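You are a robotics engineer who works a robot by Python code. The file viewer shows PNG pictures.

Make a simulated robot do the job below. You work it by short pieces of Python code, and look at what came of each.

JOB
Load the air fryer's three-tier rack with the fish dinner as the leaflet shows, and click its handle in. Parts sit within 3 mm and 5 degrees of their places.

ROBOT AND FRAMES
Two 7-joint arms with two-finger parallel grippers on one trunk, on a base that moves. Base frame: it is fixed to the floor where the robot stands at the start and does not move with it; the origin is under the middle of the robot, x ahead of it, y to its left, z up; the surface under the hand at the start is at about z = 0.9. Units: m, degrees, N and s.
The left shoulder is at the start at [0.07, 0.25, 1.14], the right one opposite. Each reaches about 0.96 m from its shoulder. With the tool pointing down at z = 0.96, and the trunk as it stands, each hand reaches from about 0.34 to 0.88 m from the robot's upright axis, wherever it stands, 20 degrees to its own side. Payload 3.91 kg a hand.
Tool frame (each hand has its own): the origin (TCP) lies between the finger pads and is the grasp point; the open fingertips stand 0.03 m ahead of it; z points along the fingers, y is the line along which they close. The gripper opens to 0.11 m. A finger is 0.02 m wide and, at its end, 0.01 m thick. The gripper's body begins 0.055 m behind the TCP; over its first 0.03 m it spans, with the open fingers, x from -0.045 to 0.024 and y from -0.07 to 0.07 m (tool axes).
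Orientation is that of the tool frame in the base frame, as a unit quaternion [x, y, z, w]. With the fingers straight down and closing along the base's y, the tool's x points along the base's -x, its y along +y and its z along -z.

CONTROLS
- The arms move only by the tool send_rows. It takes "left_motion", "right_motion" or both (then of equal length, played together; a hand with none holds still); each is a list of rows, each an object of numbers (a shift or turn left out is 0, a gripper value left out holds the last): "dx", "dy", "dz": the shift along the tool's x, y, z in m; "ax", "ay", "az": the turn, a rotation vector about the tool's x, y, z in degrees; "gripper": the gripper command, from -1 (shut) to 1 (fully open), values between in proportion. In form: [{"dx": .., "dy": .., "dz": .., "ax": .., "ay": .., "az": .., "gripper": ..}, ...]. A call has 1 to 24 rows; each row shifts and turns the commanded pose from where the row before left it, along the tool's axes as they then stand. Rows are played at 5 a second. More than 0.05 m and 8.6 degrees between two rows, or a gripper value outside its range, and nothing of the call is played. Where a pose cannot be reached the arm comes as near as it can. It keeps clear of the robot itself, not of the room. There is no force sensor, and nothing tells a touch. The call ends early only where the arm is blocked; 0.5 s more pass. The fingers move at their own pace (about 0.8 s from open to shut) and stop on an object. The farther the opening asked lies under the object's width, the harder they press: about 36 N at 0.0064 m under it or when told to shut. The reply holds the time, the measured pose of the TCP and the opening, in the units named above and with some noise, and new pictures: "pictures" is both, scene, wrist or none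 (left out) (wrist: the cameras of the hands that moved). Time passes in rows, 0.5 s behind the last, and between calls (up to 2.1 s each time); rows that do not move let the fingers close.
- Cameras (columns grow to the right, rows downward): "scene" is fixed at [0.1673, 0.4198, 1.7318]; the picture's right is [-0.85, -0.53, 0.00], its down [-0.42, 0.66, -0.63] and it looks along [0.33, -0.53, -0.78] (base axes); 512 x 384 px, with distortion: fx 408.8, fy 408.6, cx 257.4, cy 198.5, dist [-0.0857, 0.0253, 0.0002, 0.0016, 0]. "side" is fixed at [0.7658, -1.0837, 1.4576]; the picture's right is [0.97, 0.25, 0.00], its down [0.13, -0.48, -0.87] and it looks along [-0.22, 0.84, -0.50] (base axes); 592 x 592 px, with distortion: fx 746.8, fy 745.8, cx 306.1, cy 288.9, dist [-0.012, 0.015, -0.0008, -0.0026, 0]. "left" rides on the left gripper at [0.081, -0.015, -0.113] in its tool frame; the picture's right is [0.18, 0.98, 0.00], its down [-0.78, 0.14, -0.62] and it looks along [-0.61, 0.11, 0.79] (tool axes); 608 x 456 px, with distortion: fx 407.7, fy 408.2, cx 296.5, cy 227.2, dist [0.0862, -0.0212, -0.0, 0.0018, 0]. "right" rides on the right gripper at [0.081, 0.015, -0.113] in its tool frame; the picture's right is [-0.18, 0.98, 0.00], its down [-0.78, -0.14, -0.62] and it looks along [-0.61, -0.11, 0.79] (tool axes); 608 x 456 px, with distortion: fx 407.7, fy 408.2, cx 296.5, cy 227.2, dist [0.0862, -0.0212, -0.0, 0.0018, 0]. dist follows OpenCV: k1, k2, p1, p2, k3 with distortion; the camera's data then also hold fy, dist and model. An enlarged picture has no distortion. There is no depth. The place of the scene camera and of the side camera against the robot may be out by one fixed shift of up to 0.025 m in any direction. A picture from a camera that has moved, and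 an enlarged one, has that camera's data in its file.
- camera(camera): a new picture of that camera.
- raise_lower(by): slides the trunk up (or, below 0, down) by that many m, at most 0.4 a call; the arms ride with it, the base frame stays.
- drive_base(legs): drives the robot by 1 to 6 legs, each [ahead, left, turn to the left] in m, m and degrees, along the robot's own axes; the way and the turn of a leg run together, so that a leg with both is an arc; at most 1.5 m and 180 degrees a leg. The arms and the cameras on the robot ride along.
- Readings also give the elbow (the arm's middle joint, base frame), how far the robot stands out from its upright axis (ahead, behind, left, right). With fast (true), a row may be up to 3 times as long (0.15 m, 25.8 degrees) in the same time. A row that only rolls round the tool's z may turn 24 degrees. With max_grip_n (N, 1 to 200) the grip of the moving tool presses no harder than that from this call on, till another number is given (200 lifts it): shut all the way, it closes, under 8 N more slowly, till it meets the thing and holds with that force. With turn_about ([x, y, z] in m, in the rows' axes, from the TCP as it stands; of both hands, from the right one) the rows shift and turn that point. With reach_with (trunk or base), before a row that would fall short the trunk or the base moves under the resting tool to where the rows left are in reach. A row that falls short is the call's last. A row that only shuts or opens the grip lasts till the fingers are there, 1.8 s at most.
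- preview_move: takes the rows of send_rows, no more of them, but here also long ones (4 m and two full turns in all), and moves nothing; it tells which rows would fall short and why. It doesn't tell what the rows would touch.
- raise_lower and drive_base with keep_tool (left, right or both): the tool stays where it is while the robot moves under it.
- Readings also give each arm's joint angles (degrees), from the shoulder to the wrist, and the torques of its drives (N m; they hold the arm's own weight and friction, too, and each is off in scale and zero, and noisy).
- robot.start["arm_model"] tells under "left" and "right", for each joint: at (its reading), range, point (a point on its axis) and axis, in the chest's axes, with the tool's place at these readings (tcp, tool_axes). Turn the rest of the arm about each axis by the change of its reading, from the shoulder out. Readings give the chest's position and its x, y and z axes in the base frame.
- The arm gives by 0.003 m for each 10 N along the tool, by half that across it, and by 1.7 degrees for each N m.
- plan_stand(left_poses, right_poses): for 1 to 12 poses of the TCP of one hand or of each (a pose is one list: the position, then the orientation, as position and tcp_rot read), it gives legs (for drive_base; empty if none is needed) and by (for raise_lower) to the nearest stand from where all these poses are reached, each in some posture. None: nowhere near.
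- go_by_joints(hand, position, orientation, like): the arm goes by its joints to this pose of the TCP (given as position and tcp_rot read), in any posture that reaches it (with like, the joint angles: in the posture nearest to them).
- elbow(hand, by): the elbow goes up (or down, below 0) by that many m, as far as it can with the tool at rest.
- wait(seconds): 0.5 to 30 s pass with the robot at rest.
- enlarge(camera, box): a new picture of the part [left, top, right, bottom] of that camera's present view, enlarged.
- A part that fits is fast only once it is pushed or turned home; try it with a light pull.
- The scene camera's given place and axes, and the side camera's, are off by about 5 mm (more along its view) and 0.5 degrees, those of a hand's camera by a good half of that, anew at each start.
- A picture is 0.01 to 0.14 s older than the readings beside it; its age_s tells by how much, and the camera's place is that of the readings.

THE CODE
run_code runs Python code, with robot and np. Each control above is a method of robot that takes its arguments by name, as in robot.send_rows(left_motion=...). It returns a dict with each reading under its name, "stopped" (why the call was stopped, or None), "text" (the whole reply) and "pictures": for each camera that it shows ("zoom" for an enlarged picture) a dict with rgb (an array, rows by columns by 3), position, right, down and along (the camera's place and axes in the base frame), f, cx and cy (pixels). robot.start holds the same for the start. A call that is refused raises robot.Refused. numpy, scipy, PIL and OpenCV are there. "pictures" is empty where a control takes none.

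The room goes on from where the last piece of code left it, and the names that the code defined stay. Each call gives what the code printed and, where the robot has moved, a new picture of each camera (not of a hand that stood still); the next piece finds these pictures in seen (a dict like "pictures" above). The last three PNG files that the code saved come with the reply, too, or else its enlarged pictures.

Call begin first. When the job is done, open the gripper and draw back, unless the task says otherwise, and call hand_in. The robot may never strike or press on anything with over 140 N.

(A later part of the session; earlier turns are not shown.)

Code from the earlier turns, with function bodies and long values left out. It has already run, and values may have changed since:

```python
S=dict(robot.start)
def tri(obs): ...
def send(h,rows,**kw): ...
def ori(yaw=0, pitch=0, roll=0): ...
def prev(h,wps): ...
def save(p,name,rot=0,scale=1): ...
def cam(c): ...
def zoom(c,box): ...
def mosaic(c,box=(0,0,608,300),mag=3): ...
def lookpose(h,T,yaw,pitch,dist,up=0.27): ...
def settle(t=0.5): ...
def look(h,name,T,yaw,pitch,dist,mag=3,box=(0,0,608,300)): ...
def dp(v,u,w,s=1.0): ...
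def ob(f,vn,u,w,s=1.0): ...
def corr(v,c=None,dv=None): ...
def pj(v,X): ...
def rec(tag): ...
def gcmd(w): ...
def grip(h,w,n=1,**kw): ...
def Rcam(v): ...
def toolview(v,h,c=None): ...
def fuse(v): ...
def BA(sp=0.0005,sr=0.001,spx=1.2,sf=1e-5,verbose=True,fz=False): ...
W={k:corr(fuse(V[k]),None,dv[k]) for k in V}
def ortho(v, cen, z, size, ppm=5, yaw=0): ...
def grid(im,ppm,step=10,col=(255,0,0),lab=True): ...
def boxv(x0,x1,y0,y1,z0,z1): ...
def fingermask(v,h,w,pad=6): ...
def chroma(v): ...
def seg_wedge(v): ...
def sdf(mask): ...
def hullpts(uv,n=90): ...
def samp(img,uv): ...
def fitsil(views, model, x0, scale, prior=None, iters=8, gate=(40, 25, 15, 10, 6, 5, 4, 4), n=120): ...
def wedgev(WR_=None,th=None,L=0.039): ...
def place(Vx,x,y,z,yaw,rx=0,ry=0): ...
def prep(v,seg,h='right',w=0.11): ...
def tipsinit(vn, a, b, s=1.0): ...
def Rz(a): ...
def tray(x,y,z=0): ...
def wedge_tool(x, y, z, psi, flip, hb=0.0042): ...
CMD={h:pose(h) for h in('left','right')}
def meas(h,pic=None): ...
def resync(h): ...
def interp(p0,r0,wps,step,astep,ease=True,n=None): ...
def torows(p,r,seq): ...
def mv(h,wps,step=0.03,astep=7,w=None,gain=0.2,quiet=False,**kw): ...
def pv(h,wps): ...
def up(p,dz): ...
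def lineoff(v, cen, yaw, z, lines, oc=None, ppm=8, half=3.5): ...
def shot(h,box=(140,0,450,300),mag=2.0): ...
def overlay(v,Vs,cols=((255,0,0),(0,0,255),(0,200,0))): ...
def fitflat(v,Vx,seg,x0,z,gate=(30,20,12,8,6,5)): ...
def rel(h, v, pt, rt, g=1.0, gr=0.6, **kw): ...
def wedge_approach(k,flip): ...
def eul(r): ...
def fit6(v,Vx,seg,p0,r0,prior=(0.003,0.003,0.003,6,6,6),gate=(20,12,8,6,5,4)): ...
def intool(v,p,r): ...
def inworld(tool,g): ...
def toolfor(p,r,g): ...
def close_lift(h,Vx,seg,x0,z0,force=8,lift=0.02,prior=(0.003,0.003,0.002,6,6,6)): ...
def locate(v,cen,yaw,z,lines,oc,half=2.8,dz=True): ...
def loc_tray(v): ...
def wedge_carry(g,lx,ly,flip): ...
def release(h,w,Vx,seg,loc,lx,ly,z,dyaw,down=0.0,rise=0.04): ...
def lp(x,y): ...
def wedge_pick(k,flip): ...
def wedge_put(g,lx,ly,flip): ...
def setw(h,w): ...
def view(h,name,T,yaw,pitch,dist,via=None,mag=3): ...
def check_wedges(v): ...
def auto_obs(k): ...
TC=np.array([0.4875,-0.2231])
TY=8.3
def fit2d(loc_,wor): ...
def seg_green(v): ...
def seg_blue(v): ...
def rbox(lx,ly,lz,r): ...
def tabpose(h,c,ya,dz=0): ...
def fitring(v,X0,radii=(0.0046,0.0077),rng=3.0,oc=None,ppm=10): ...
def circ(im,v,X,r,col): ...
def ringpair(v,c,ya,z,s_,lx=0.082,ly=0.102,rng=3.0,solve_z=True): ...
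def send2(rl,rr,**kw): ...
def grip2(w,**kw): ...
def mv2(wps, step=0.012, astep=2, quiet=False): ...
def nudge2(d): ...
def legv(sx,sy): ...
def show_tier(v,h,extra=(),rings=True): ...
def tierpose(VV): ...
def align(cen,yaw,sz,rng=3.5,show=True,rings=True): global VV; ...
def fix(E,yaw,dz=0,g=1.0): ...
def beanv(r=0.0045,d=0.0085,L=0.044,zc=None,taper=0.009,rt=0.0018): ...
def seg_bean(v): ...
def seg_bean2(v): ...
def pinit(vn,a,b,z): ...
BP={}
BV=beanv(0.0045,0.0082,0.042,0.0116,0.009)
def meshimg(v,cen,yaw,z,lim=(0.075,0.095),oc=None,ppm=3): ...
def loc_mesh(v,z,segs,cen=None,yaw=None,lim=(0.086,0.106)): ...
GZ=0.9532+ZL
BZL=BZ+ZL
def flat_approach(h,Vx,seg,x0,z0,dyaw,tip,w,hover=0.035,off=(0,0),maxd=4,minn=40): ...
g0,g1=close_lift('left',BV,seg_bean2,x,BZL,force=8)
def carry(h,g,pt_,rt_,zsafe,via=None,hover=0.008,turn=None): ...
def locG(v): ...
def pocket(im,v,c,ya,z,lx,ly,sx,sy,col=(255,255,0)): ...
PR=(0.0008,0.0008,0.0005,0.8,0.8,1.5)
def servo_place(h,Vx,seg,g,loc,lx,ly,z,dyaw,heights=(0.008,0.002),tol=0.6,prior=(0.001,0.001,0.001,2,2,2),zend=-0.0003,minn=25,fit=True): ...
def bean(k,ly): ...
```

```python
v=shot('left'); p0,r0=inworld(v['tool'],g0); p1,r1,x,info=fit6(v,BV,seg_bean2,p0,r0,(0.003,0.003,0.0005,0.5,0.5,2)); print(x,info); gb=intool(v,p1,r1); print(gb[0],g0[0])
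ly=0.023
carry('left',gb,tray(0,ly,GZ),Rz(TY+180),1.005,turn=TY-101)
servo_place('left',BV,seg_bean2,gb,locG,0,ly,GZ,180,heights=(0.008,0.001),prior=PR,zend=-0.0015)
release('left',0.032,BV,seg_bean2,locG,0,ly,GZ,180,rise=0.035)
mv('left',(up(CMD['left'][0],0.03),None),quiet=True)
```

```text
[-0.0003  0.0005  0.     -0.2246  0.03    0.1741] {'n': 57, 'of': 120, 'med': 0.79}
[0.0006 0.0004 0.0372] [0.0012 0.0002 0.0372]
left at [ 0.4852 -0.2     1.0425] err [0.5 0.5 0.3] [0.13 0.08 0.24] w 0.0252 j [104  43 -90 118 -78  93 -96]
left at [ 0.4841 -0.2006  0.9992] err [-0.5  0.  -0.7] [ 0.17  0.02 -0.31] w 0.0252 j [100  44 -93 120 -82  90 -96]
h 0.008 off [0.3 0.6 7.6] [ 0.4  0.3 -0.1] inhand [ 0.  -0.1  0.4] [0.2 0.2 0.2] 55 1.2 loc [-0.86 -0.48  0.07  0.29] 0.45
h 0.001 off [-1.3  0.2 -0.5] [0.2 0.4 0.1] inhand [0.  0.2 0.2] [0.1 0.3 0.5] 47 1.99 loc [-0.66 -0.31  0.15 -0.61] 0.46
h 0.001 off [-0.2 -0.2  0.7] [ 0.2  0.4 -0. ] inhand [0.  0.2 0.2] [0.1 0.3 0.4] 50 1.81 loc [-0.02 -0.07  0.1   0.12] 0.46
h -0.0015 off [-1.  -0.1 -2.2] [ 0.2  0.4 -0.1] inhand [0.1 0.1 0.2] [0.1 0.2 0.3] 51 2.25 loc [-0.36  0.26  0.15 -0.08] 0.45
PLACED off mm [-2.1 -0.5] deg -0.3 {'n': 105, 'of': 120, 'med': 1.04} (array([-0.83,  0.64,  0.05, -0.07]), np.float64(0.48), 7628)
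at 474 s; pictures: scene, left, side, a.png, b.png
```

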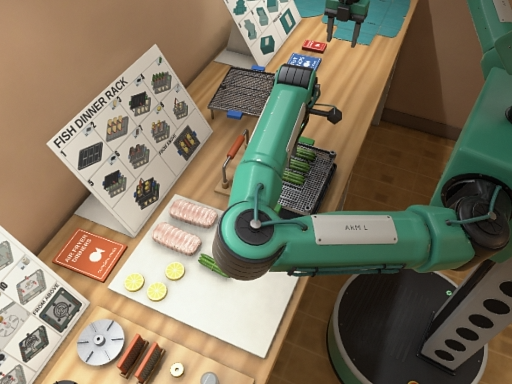

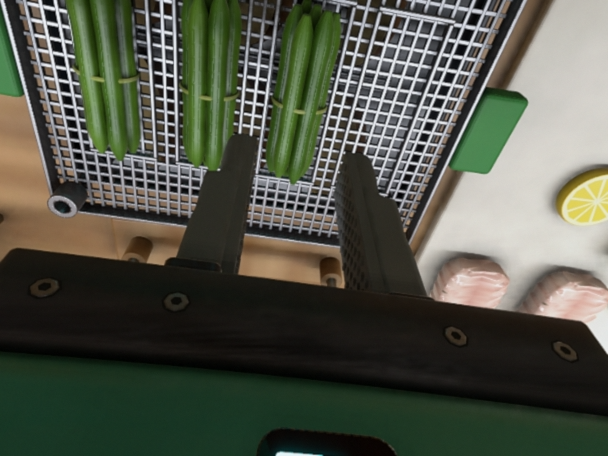

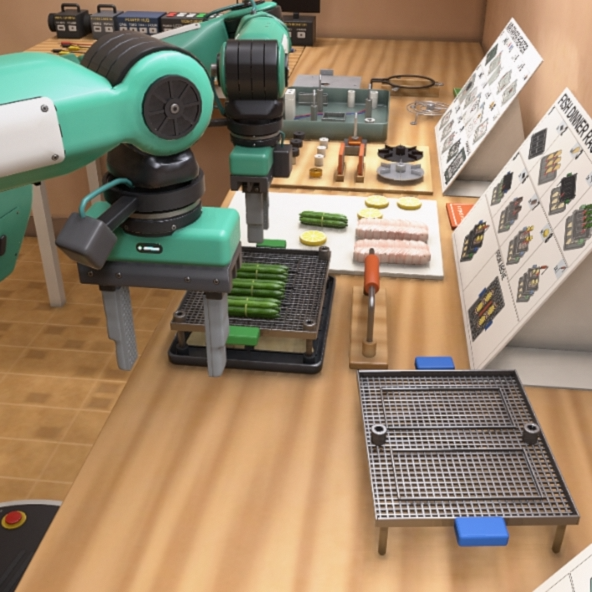

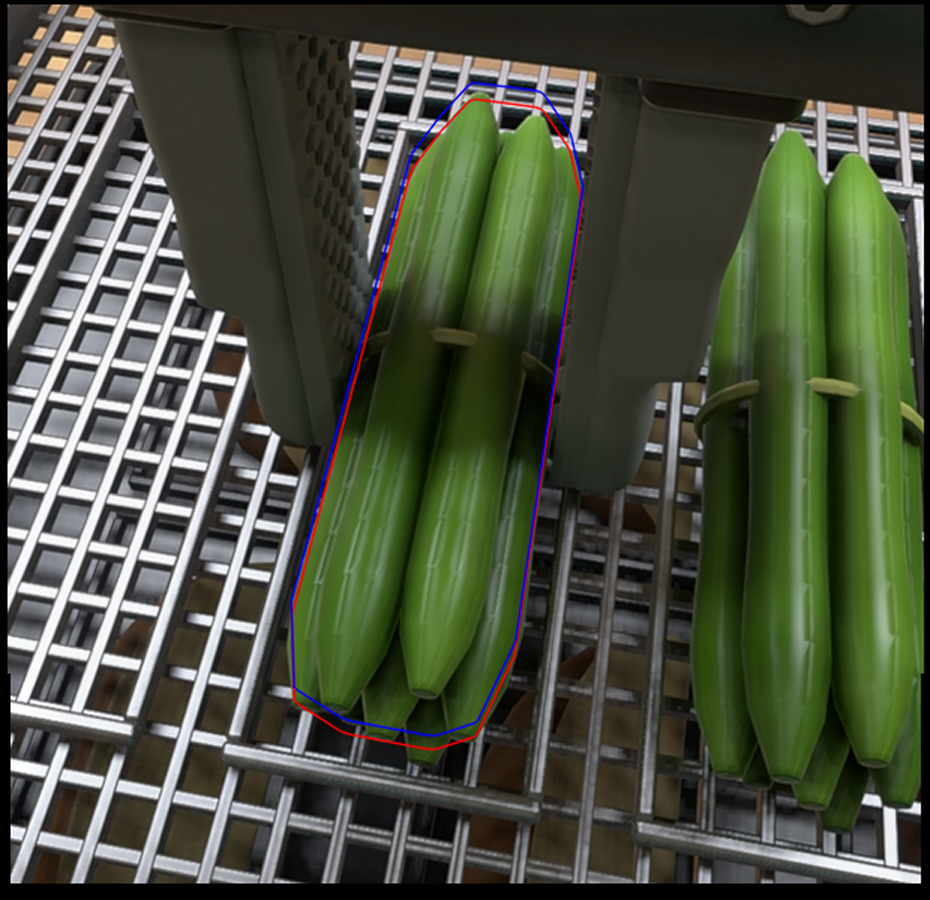

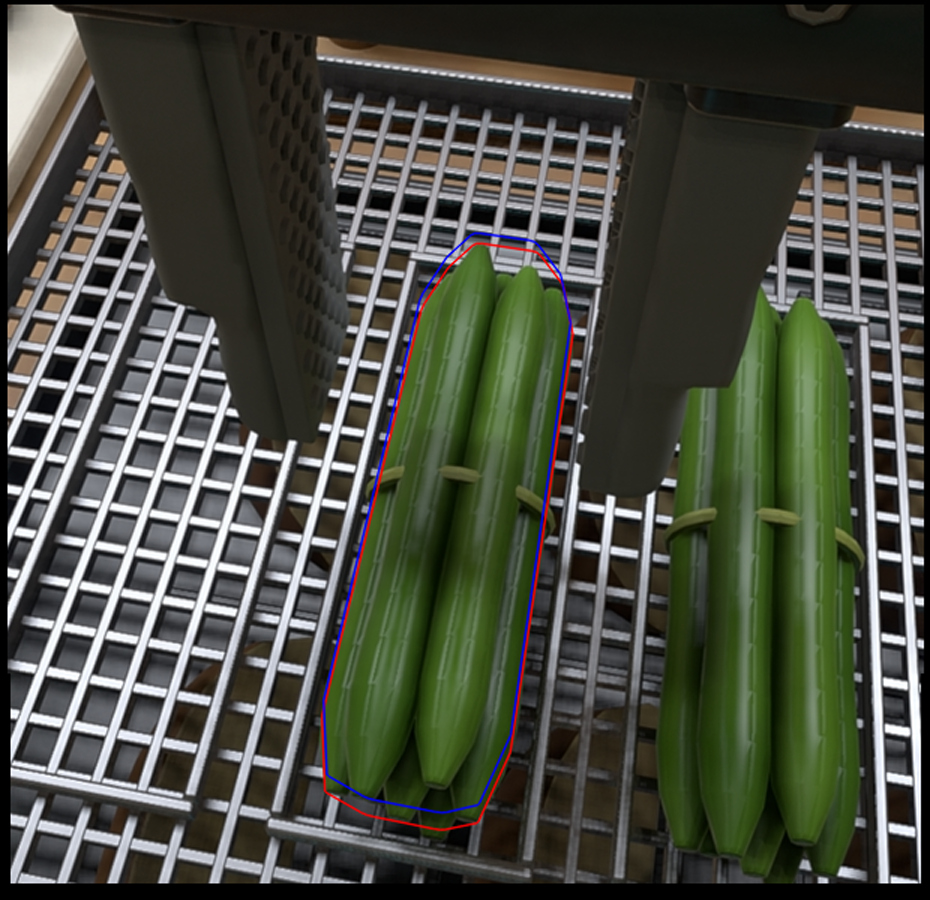

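```python
def bean(k,ly):
    global gb
    setw('left',0.034)
    pc,rc=CMD['left']; x0=BP[k]; y1=(x0[2]+180)
    mv('left',[(np.r_[(pc[:2]+x0[:2])/2,1.07],ori((TY+y1)/2)),(np.r_[x0[:2],1.05],ori(y1))],quiet=True)
    x=flat_approach('left',BV,seg_bean2,x0,BZL,180,0.0065,0.034)
    gb,g1=close_lift('left',BV,seg_bean2,x,BZL,force=8,prior=(0.002,0.002,0.001,1,1,3))
    if not 0.023<S['left_gripper_width']<0.028 or np.linalg.norm(gb[0]-g1[0])>0.003: raise RuntimeError('bad hold')
    carry('left',gb,tray(0,ly,GZ),Rz(TY+180),1.005,turn=TY-y1)
    servo_place('left',BV,seg_bean2,gb,locG,0,ly,GZ,180,heights=(0.008,0.0),prior=PR,zend=-0.002)
    release('left',0.032,BV,seg_bean2,locG,0,ly,GZ,180,rise=0.035)
    mv('left',(up(CMD['left'][0],0.03),None),quiet=True)
bean('b0',0.069)
setw('left',0.11)
view('left','k1',tray(0.0,0,0.96),8,-15,0.27)
view('left','k2',tray(0.0,0,0.96),98,-10,0.30)
view('left','k3',tray(0.0,0,0.96),188,-12,0.28)
save(W['k1'],'a.png',2); save(W['k3'],'b.png',2)
```

```text
left at [0.5038 0.0907 0.9828] err [-1.5  0.9  0.8] [ 0.06  0.07 -0.19] w 0.0348 j [ 103   77 -101  110  -87   91   34]
hover [0.5045 0.0892 0.8527] {'n': 104, 'of': 120, 'med': 0.66} [-0.7728 -0.5554 -0.1858]
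left at [0.5061 0.0886 0.9453] err [ 1.6 -0.6 -1.7] [ 0.   -0.02 -0.02] w 0.0348 j [  99   76 -102  110  -89   86   34]
down [0.5048 0.0888 0.7995] {'n': 94, 'of': 120, 'med': 1.18} tool off [ 1.2 -0.1 -1.6]
closed at 0.0254
closed [0.5038 0.088  0.3347] {'n': 57, 'of': 120, 'med': 0.79} [-1.0349 -0.7377 -0.4648]
left at [0.5036 0.0881 0.9657] err [-1.2 -0.7 -1.3] [ 0.01 -0.03  0.06] w 0.0254 j [ 101   77 -100  110  -88   89   35]
lifted [ 0.1764 -0.1145 -0.2628] [-0.1644 -0.4342  0.1644] {'n': 57, 'of': 120, 'med': 0.74} w 0.0254
left at [ 0.4777 -0.1557  1.0413] err [ 1.1 -0.7 -0.7] [0.06 0.03 0.24] w 0.0254 j [ 102   50  -90  121  -78   94 -100]
left at [ 0.4777 -0.1561  0.9997] err [ 1.2 -1.1 -0. ] [0.1 0.1 0.3] w 0.0254 j [ 98  51 -92 122 -83  91 -99]
h 0.008 off [ 0.7 -0.9  9.3] [0.3 0.3 0.6] inhand [-0.3  0.1  0.3] [0.2 0.2 0.4] 54 1.45 loc [ 0.   -0.25  0.07 -0.9 ] 0.43
h 0.0 off [ 0.3 -0.6 -1.7] [0.2 0.3 0.1] inhand [-0.3  0.2  0.3] [0.1 0.2 0.4] 54 1.38 loc [-0.25 -0.73  0.14 -0.2 ] 0.4
h 0.0 off [-0.3  0.8 -1.2] [0.2 0.3 0.2] inhand [-0.2  0.2  0.3] [0.1 0.2 0.5] 53 1.44 loc [-0.42  0.4   0.04  0.21] 0.41
h 0.0 off [-0.4  0.   0.2] [0.3 0.4 0.2] inhand [-0.3  0.2  0.3] [0.2 0.3 0.5] 51 1.13 loc [-0.5  -0.12  0.04  0.48] 0.41
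h -0.002 off [ 0.1  0.9 -1.5] [0.2 0.4 0.2] inhand [-0.3  0.2  0.3] [0.1 0.2 0.5] 53 1.46 loc [-1.27  0.47  0.08 -0.21] 0.41
PLACED off mm [-0.6  0.5] deg -0.2 {'n': 104, 'of': 120, 'med': 0.95} (array([-0.27, -0.17,  0.12, -0.59]), np.float64(0.48), 5110)
left at [ 0.5022 -0.2245  1.0964] err [ 0.3  0.3 -0.6] [ 0.13 -0.01  0.06] w 0.1098 j [ 103   37  -87  104  -62  101 -101]
left at [ 0.493  -0.226   1.1266] err [-0.8  0.7 -0.3] [-0.21 -0.15  0.33] w 0.1098 j [116  43 -95 114 -66  84 -11]
left at [ 0.4823 -0.221   1.1065] err [ 0.4 -1.5 -0.9] [ 0.09 -0.06 -0.06] w 0.1098 j [ 128   38 -109  121  -74   80   86]
at 522 s; pictures: scene, left, side, a.png, b.png
```

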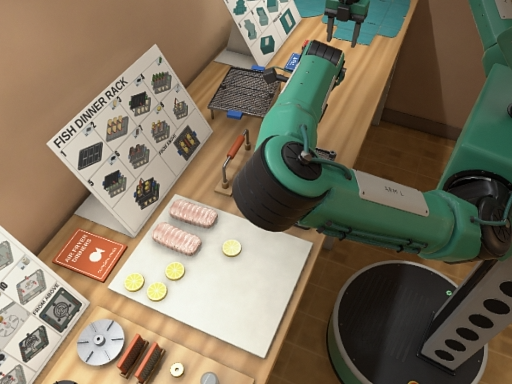

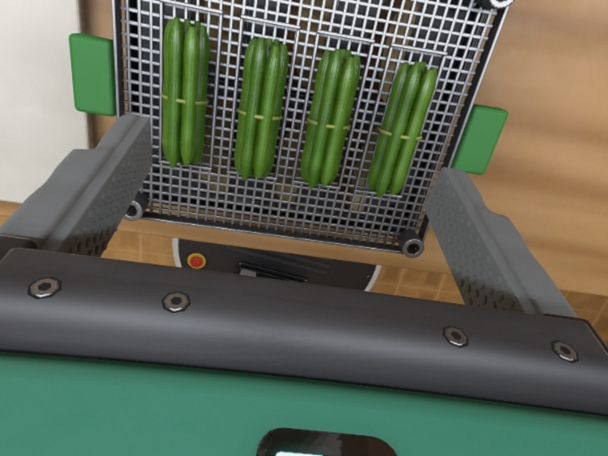

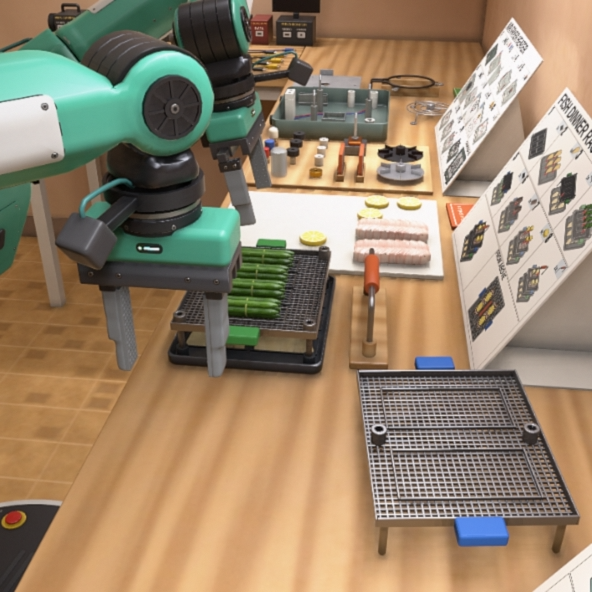

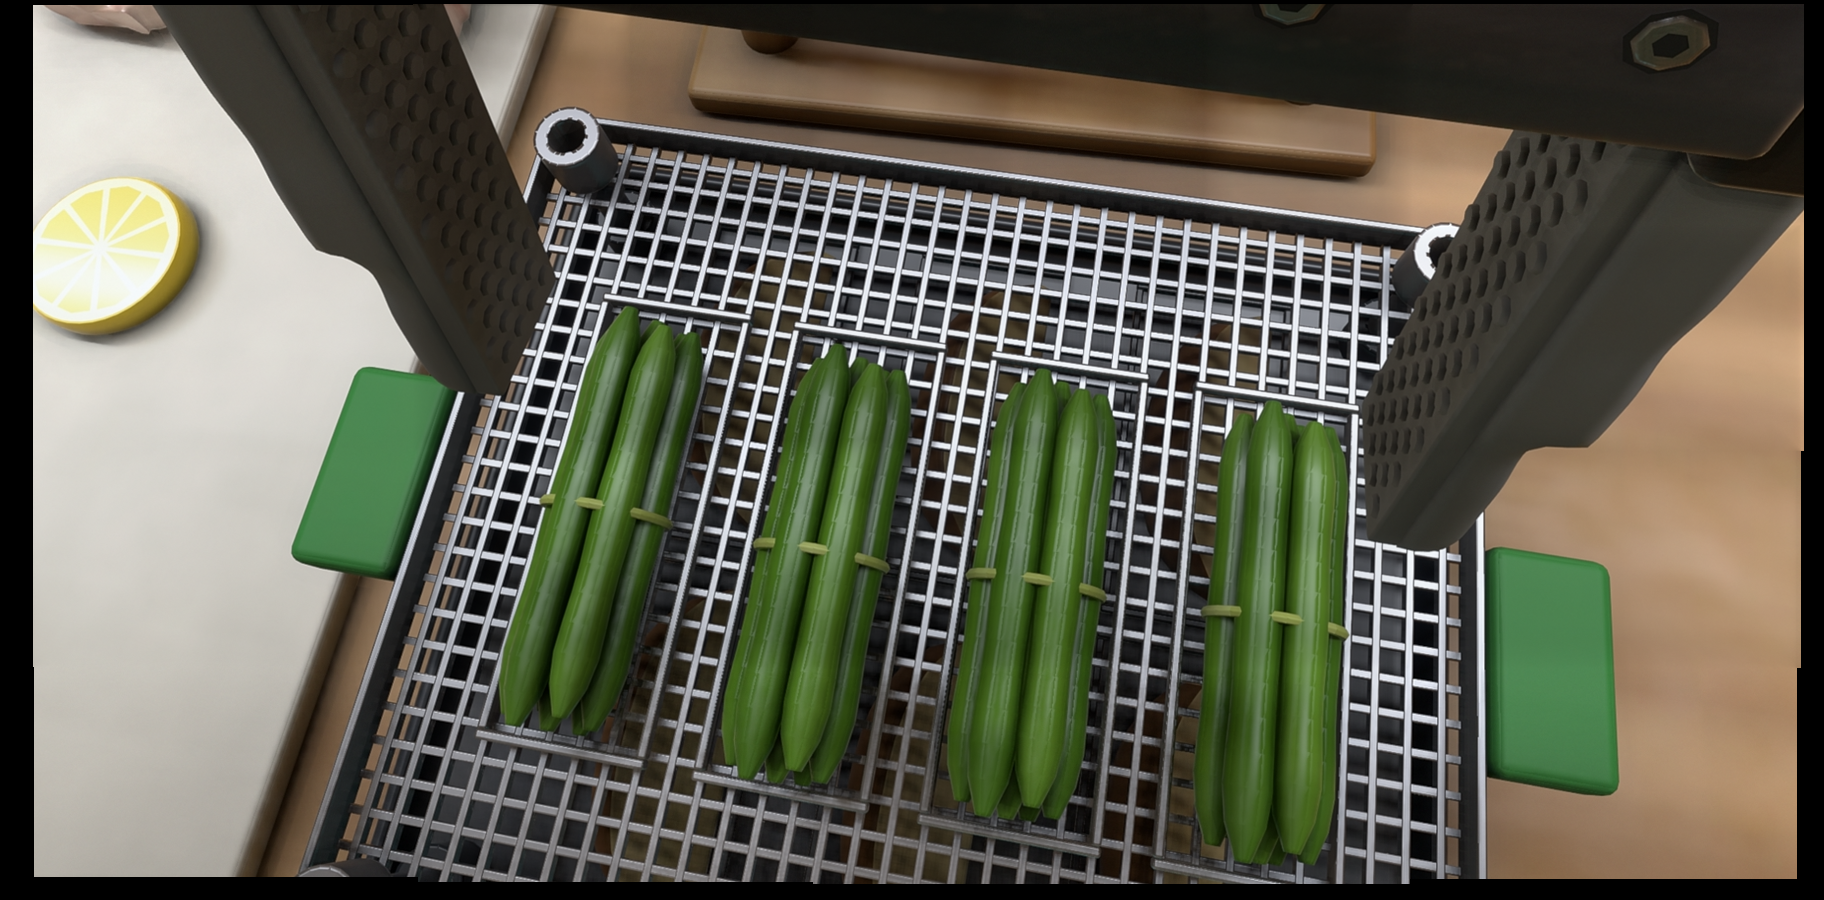

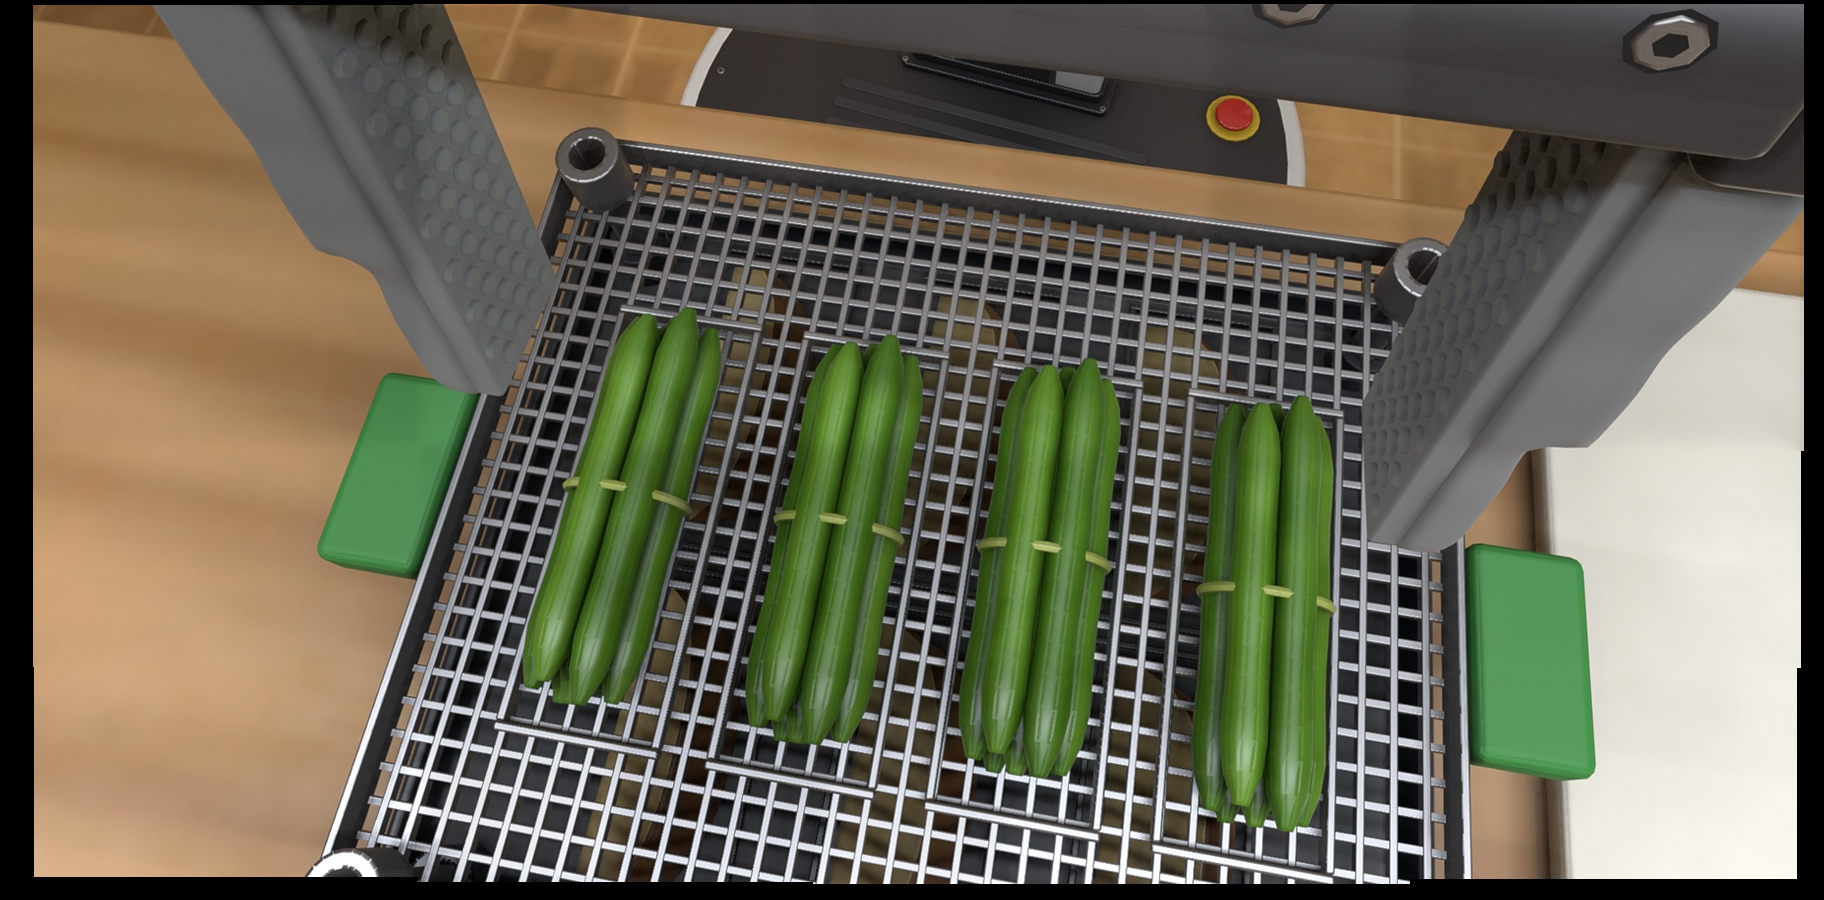

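```python
def t2(a,b): return Rz(-TY).apply(tri([(W['k1'],dp(W['k1'],*a)),(W['k3'],dp(W['k3'],*b))])[0]-np.r_[TC,0])*1000
ties=[t2((590,503),(1277,592)),t2((813,548),(1046,546)),t2((1037,579),(833,519)),t2((1286,618),(613,485))]
cor=[[t2((605,298),(1333,875)),t2((750,318),(1155,848)),t2((478,734),(1342,413)),t2((642,765),(1190,393))],
     [t2((796,326),(1098,836)),t2((945,349),(927,804)),t2((696,775),(1142,385)),t2((866,806),(994,364))],
     [t2((993,355),(872,796)),t2((1147,377),(707,765)),t2((921,819),(947,356)),t2((1098,852),(805,337))]]
for t in ties: print('tie',np.round(t,1))
for c_ in cor: print('pocket',np.round(np.mean(c_,0),1),np.round(c_,1).tolist())
vs=[]
for k in('k1','k2','k3'):
    c,ya,dz,li=locG(W[k]); print(k,li)
    # express the view in the tier's nominal frame
    Rr=Rz(TY-ya); v=dict(W[k]); v['position']=Rr.apply(v['position']-np.r_[c,dz])+np.r_[TC,0]
    for a in('right','down','along'): v[a]=Rr.apply(v[a])
    vs.append(prep(v,seg_bean2,'left'))
for ly in(0.069,0.023,-0.023,-0.069):
    pt=tray(0,ly,GZ); x,info=fitsil(vs,lambda x:place(BV,x[0],x[1],x[3],x[2]),[pt[0],pt[1],TY+180,GZ],[1e-3,1e-3,1,1e-3],gate=(15,10,8,6,5)); print(ly,np.round(Rz(-TY).apply([x[0]-pt[0],x[1]-pt[1],x[3]-GZ])*1000,1),round(x[2]-TY-180,1),info)
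```

```text
tie [ -1.7  69.9 975.1]
tie [ -3.1  22.8 975.8]
tie [ -1.6 -21.8 975. ]
tie [ -1.  -69.8 975.3]
pocket [ -0.4  69.5 955. ] [[47.2, 86.6, 956.9], [48.3, 52.1, 954.7], [-48.5, 86.9, 955.0], [-48.5, 52.2, 953.3]]
pocket [ -0.1  23.2 954.5] [[48.0, 40.8, 955.1], [48.1, 5.8, 954.6], [-48.4, 40.7, 953.9], [-48.0, 5.5, 954.3]]
pocket [  0.1 -23.2 954.2] [[48.4, -5.5, 954.6], [48.5, -40.4, 955.4], [-48.4, -5.8, 954.1], [-48.2, -41.0, 952.8]]
k1 (array([-0.58,  0.6 ,  0.13, -0.11]), np.float64(0.54), 18067)
k2 (array([ 0.13, -0.4 ,  0.09, -0.6 ]), np.float64(0.58), 20126)
k3 (array([ 0.89, -0.5 ,  0.04, -1.01]), np.float64(0.56), 19748)
0.069 [-1.6  0.2  0.7] -0.0 {'n': 322, 'of': 360, 'med': 1.18}
0.023 [-3.3 -0.6  1.9] -0.3 {'n': 324, 'of': 360, 'med': 1.57}
-0.023 [-1.6  1.3  2.1] 0.1 {'n': 323, 'of': 360, 'med': 1.63}
-0.069 [-0.9  0.2  1.9] -0.3 {'n': 256, 'of': 360, 'med': 1.12}
at 522 s; pictures: none, as the robot has not moved
```

```python
def rebean(ly,lx0,lx=0.0015):
    setw('left',0.033)
    pt=tray(lx0,ly,GZ); x0=np.array([pt[0],pt[1],TY+180])
    x=flat_approach('left',BV,seg_bean2,x0,GZ,180,0.0075,0.033,hover=0.03)
    gb,g1=close_lift('left',BV,seg_bean2,x,GZ,force=8,lift=0.004,prior=(0.002,0.002,0.001,1,1,3))
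    servo_place('left',BV,seg_bean2,gb,locG,lx,ly,GZ,180,heights=(0.004,0.0015),prior=PR,zend=-0.001)
    release('left',0.032,BV,seg_bean2,locG,0,ly,GZ,180,rise=0.035)
    mv('left',(up(CMD['left'][0],0.02),None),quiet=True)
mv('left',[(np.array([0.49,-0.2,1.11]),ori(98)),(np.array([0.49,-0.2,1.09]),ori(8))],quiet=True)
rebean(0.023,-0.002)
rebean(-0.023,-0.001)
rebean(0.069,-0.001)
```

```text
left at [ 0.4807 -0.2016  1.0214] err [-1.5 -0.9 -0.8] [ 0.01 -0.09 -0.09] w 0.0334 j [104  44 -95 120 -79  89 -96]
hover [  0.4802  -0.202  188.0234] {'n': 99, 'of': 120, 'med': 1.14} [-1.9977 -1.3571 -0.2766]
left at [ 0.4814 -0.2004  0.9929] err [1.2 1.5 0.7] [-0.06 -0.09  0.16] w 0.0334 j [101  44 -96 120 -83  87 -96]
down [  0.4801  -0.2016 188.0847] {'n': 99, 'of': 120, 'med': 1.17} tool off [1.3 0.9 0.8]
closed at 0.0255
closed [  0.4801  -0.2009 188.2836] {'n': 52, 'of': 120, 'med': 1.08} [-0.0587  0.6843  0.1989]
left at [ 0.4804 -0.2001  0.9966] err [0.3 1.5 0.4] [0.04 0.04 0.08] w 0.0255 j [102  44 -97 120 -82  87 -96]
lifted [-0.0177 -0.0893  0.7188] [ 0.1238  0.4739 -0.0595] {'n': 54, 'of': 120, 'med': 1.24} w 0.0255
h 0.004 off [-4.1  0.5  3.8] [ 0.1  0.2 -0.2] inhand [ 0.1 -0.   0.3] [ 0.1  0.3 -0. ] 54 1.26 loc [-0.65  0.49  0.07 -0.68] 0.49
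h 0.0015 off [-0.9  0.3  0.6] [ 0.1  0.3 -0.2] inhand [0.1 0.  0.2] [ 0.1  0.4 -0. ] 54 1.28 loc [-1.04  0.33  0.1  -1.17] 0.48
h 0.0015 off [-0.9 -0.6  1.7] [ 0.1  0.5 -0. ] inhand [ 0.  -0.   0.2] [0.1 0.5 0.1] 53 1.15 loc [-0.44  0.11  0.1   0.12] 0.45
h 0.0015 off [-0.9 -0.5  1.7] [ 0.2  0.6 -0. ] inhand [-0.  -0.   0.2] [0.2 0.6 0.1] 53 0.99 loc [-0.44  0.11  0.1   0.12] 0.45
h 0.0015 off [-0.2 -0.   1.9] [ 0.1  0.4 -0.1] inhand [0.1 0.  0.2] [0.1 0.5 0. ] 54 1.24 loc [-0.76  0.23  0.12 -0.5 ] 0.46
h -0.001 off [-0.3 -0.8 -0. ] [0.1 0.7 0. ] inhand [-0.1 -0.   0.2] [0.1 0.8 0.2] 53 0.93 loc [-0.22 -0.47  0.13 -0.97] 0.44
PLACED off mm [ 1.5 -1. ] deg -0.2 {'n': 99, 'of': 120, 'med': 0.95} (array([-0.32, -0.1 ,  0.11,  0.07]), np.float64(0.51), 6190)
left at [ 0.491  -0.2461  1.0221] err [ 1.2 -0.1 -0.1] [0.1  0.18 0.26] w 0.0329 j [103  36 -94 116 -79  89 -93]
hover [  0.4895  -0.2452 188.5861] {'n': 103, 'of': 120, 'med': 1.6} [-0.3442  0.7689  0.2861]
left at [ 0.4906 -0.2451  0.9922] err [ 1.1  0.1 -0. ] [ 0.1   0.2  -0.06] w 0.0329 j [102  36 -97 116 -81  86 -92]
down [  0.4899  -0.2445 188.5679] {'n': 97, 'of': 120, 'med': 1.3} tool off [ 0.8 -0.5  0.1]
closed at 0.0257
closed [  0.4909  -0.2446 188.1437] {'n': 59, 'of': 120, 'med': 1.64} [ 1.0192 -0.047  -0.4242]
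left at [ 0.4901 -0.2448  0.9962] err [ 0.7  0.5 -0. ] [ 0.02 -0.05 -0.24] w 0.0257 j [102  37 -96 117 -81  86 -92]
lifted [-0.7454 -0.0152  0.3835] [0.2493 1.4998 0.3414] {'n': 60, 'of': 120, 'med': 0.65} w 0.0257
h 0.004 off [-1.9  0.7  3.7] [ 0.2  0.5 -0.1] inhand [-0.2 -0.   0.2] [0.2 0.4 0.2] 54 1.13 loc [-0.26  0.54  0.09 -0.43] 0.48
h 0.0015 off [-0.8 -0.1  1.5] [ 0.1  0.4 -0.5] inhand [-0.1  0.   0.2] [ 0.1  0.3 -0.1] 56 1.58 loc [-0.92 -0.5   0.13 -0.26] 0.46
h 0.0015 off [-0.3  0.3  1.8] [0.1 0.6 0.1] inhand [-0.2  0.   0.2] [ 0.1  0.4 -0.1] 57 1.42 loc [-0.33  0.19  0.16 -1.13] 0.46
h -0.001 off [-0.3 -0.4  0.4] [0.2 0.5 0.3] inhand [-0.2  0.   0.2] [0.2 0.4 0.1] 57 1.21 loc [-0.57 -0.14  0.24 -0.14] 0.45
PLACED off mm [ 1.1 -0.3] deg 0.5 {'n': 101, 'of': 120, 'med': 1.34} (array([-1.03, -0.16,  0.11, -0.83]), np.float64(0.5), 6298)
left at [ 0.4741 -0.1541  1.0198] err [-2.5  0.9 -2.4] [-0.18  0.02  0.08] w 0.0329 j [ 104   51  -95  122  -79   90 -101]
hover [  0.4757  -0.155  188.3209] {'n': 100, 'of': 120, 'med': 1.48} [-0.8446 -0.0036  0.0209]
left at [ 0.4775 -0.155   0.9939] err [1.8 0.  1.7] [-0.12 -0.05 -0.14] w 0.0329 j [ 102   51  -96  122  -82   88 -101]
down [  0.4759  -0.1549 188.3084] {'n': 100, 'of': 120, 'med': 1.38} tool off [ 1.5 -0.1  1.9]
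closed at 0.0256
closed [  0.4759  -0.1547 188.1534] {'n': 58, 'of': 120, 'med': 1.11} [ 0.0031  0.2357 -0.155 ]
left at [ 0.4762 -0.1546  0.9961] err [ 0.2  0.3 -0.1] [-0.11  0.06 -0.1 ] w 0.0256 j [ 102   51  -96  122  -82   89 -101]
lifted [-0.3677 -0.076   0.3989] [0.1995 0.8386 0.0735] {'n': 57, 'of': 120, 'med': 0.95} w 0.0256
h 0.004 off [-1.9  0.4  4.5] [ 0.3  0.5 -0.2] inhand [-0.2 -0.   0.2] [0.2 0.5 0.1] 56 0.88 loc [-1.18 -0.19  0.13 -0.23] 0.42
h 0.0015 off [ 0.7 -0.4  0.9] [ 0.2  0.4 -0.2] inhand [-0.1 -0.1  0. ] [0.1 0.4 0. ] 56 0.94 loc [ 0.35 -0.36  0.11 -0.49] 0.4
h 0.0015 off [0.3 0.  1. ] [ 0.2  0.3 -0.3] inhand [-0.1 -0.   0. ] [0.1 0.4 0.1] 56 1.02 loc [-0.34 -0.52  0.15 -0.53] 0.41
h -0.001 off [ 0.3 -0.8  1.2] [0.2 0.4 0.2] inhand [-0.1 -0.   0.1] [0.1 0.4 0.1] 56 0.92 loc [-0.66 -0.03  0.12 -0.04] 0.4
PLACED off mm [ 0.7 -0.7] deg 0.5 {'n': 98, 'of': 120, 'med': 0.86} (array([-0.58,  0.07,  0.12, -0.87]), np.float64(0.46), 5087)
at 579 s; pictures: scene, left, side, a.png, b.png
```

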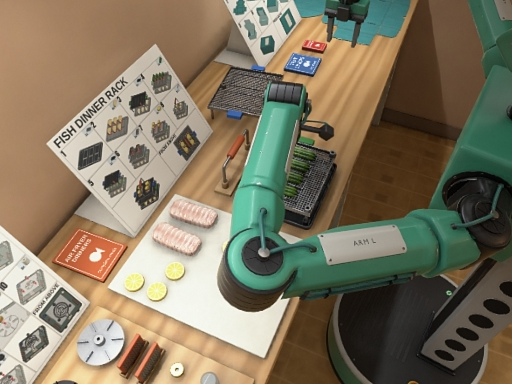

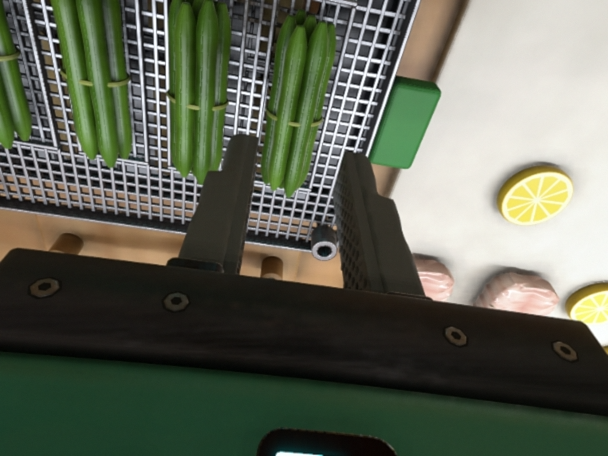

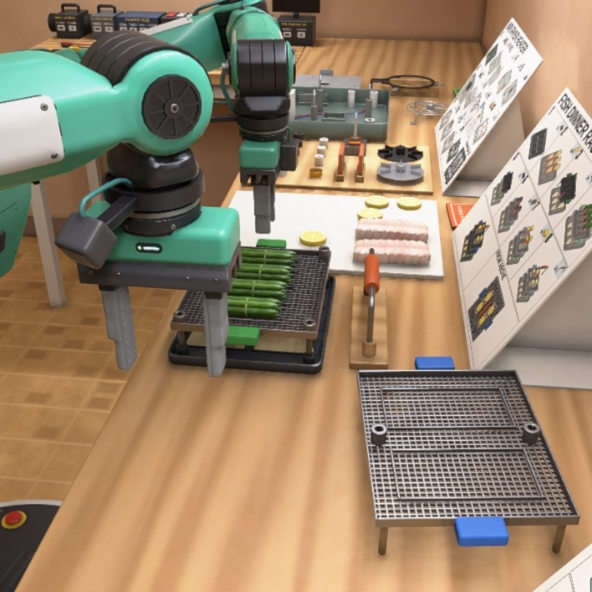

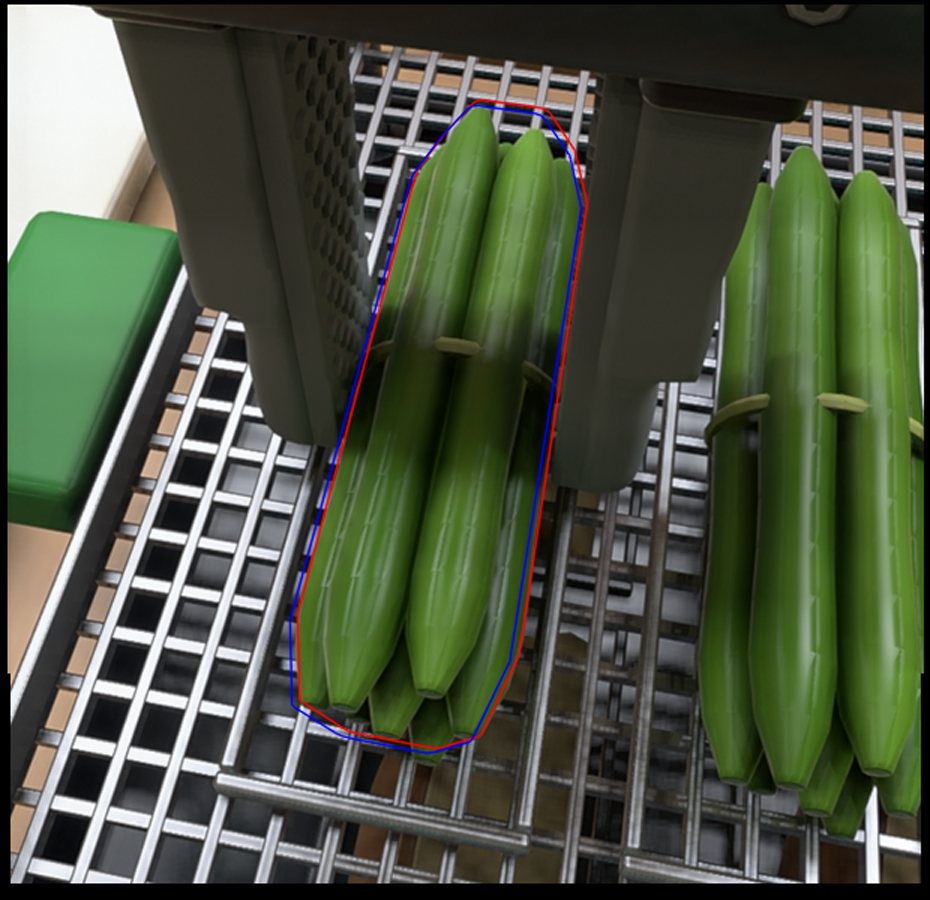

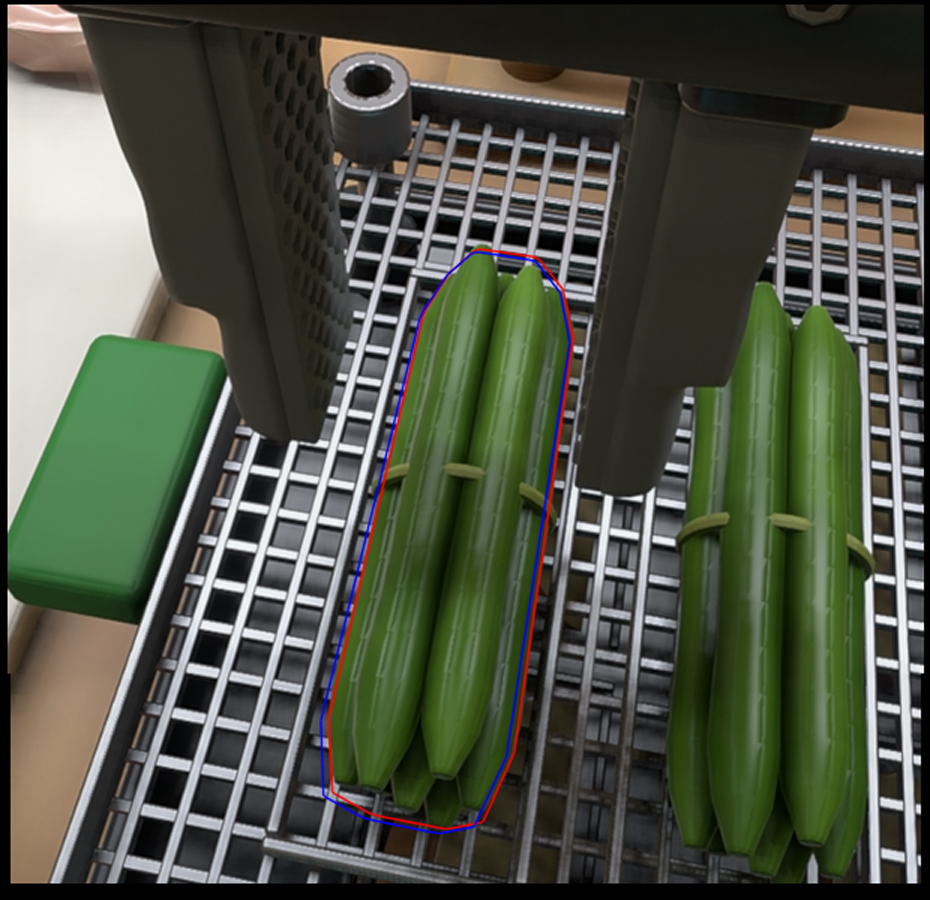

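```python
setw('left',0.11)
def tierview(v,loc):
    c,ya,dz,li=loc(v); print(li); Rr=Rz(TY-ya); o=dict(v); o['position']=Rr.apply(v['position']-np.r_[c,dz])+np.r_[TC,0]
    for a in('right','down','along'): o[a]=Rr.apply(v[a])
    return o
view('left','k1',tray(0.0,0,0.96),8,-15,0.27)
view('left','k2',tray(0.0,0,0.96),98,-10,0.30)
view('left','k3',tray(0.0,0,0.96),188,-12,0.28)
TV={k:tierview(W[k],locG) for k in('k1','k2','k3')}; vs=[prep(TV[k],seg_bean2,'left') for k in TV]
for ly in(0.069,0.023,-0.023,-0.069):
    pt=tray(0,ly,GZ); x,info=fitsil(vs,lambda x:place(BV,x[0],x[1],x[3],x[2]),[pt[0],pt[1],TY+180,GZ],[1e-3,1e-3,1,1e-3],gate=(15,10,8,6,5)); print(ly,np.round(Rz(-TY).apply([x[0]-pt[0],x[1]-pt[1],x[3]-GZ])*1000,1),round(x[2]-TY-180,1),info)
save(np.vstack([grid(ortho(TV[k],TC,GZ+0.0235,(0.2,0.11),6,TY),6,23) for k in('k1','k3')]),'a.png')
```

```text
left at [ 0.5029 -0.2271  1.0995] err [ 1.  -2.3  2.6] [ 0.24  0.15 -0.19] w 0.11 j [ 107   36  -90  103  -60  100 -102]
left at [ 0.4939 -0.2257  1.1263] err [ 0.   1.  -0.5] [ 0.12 -0.17 -0.11] w 0.11 j [ 121   42 -100  113  -63   81  -13]
left at [ 0.4823 -0.219   1.1062] err [ 0.3  0.4 -1.1] [ 0.23 -0.34 -0.04] w 0.11 j [ 134   37 -114  121  -71   76   84]
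(array([-1.13, -0.16,  0.12, -0.08]), np.float64(0.54), 18460)
(array([ 0.34, -0.14,  0.06, -1.03]), np.float64(0.57), 20073)
(array([ 0.75,  0.54,  0.13, -1.46]), np.float64(0.54), 20106)
0.069 [ 0.8 -0.9  0.6] 0.4 {'n': 325, 'of': 360, 'med': 1.14}
0.023 [ 1.3 -1.2  1.7] -0.2 {'n': 328, 'of': 360, 'med': 1.73}
-0.023 [-0.3 -0.2  2.2] 0.5 {'n': 318, 'of': 360, 'med': 1.66}
-0.069 [-0.9  0.1  1.8] -0.3 {'n': 254, 'of': 360, 'med': 1.04}
at 590 s; pictures: scene, left, side, a.png
```

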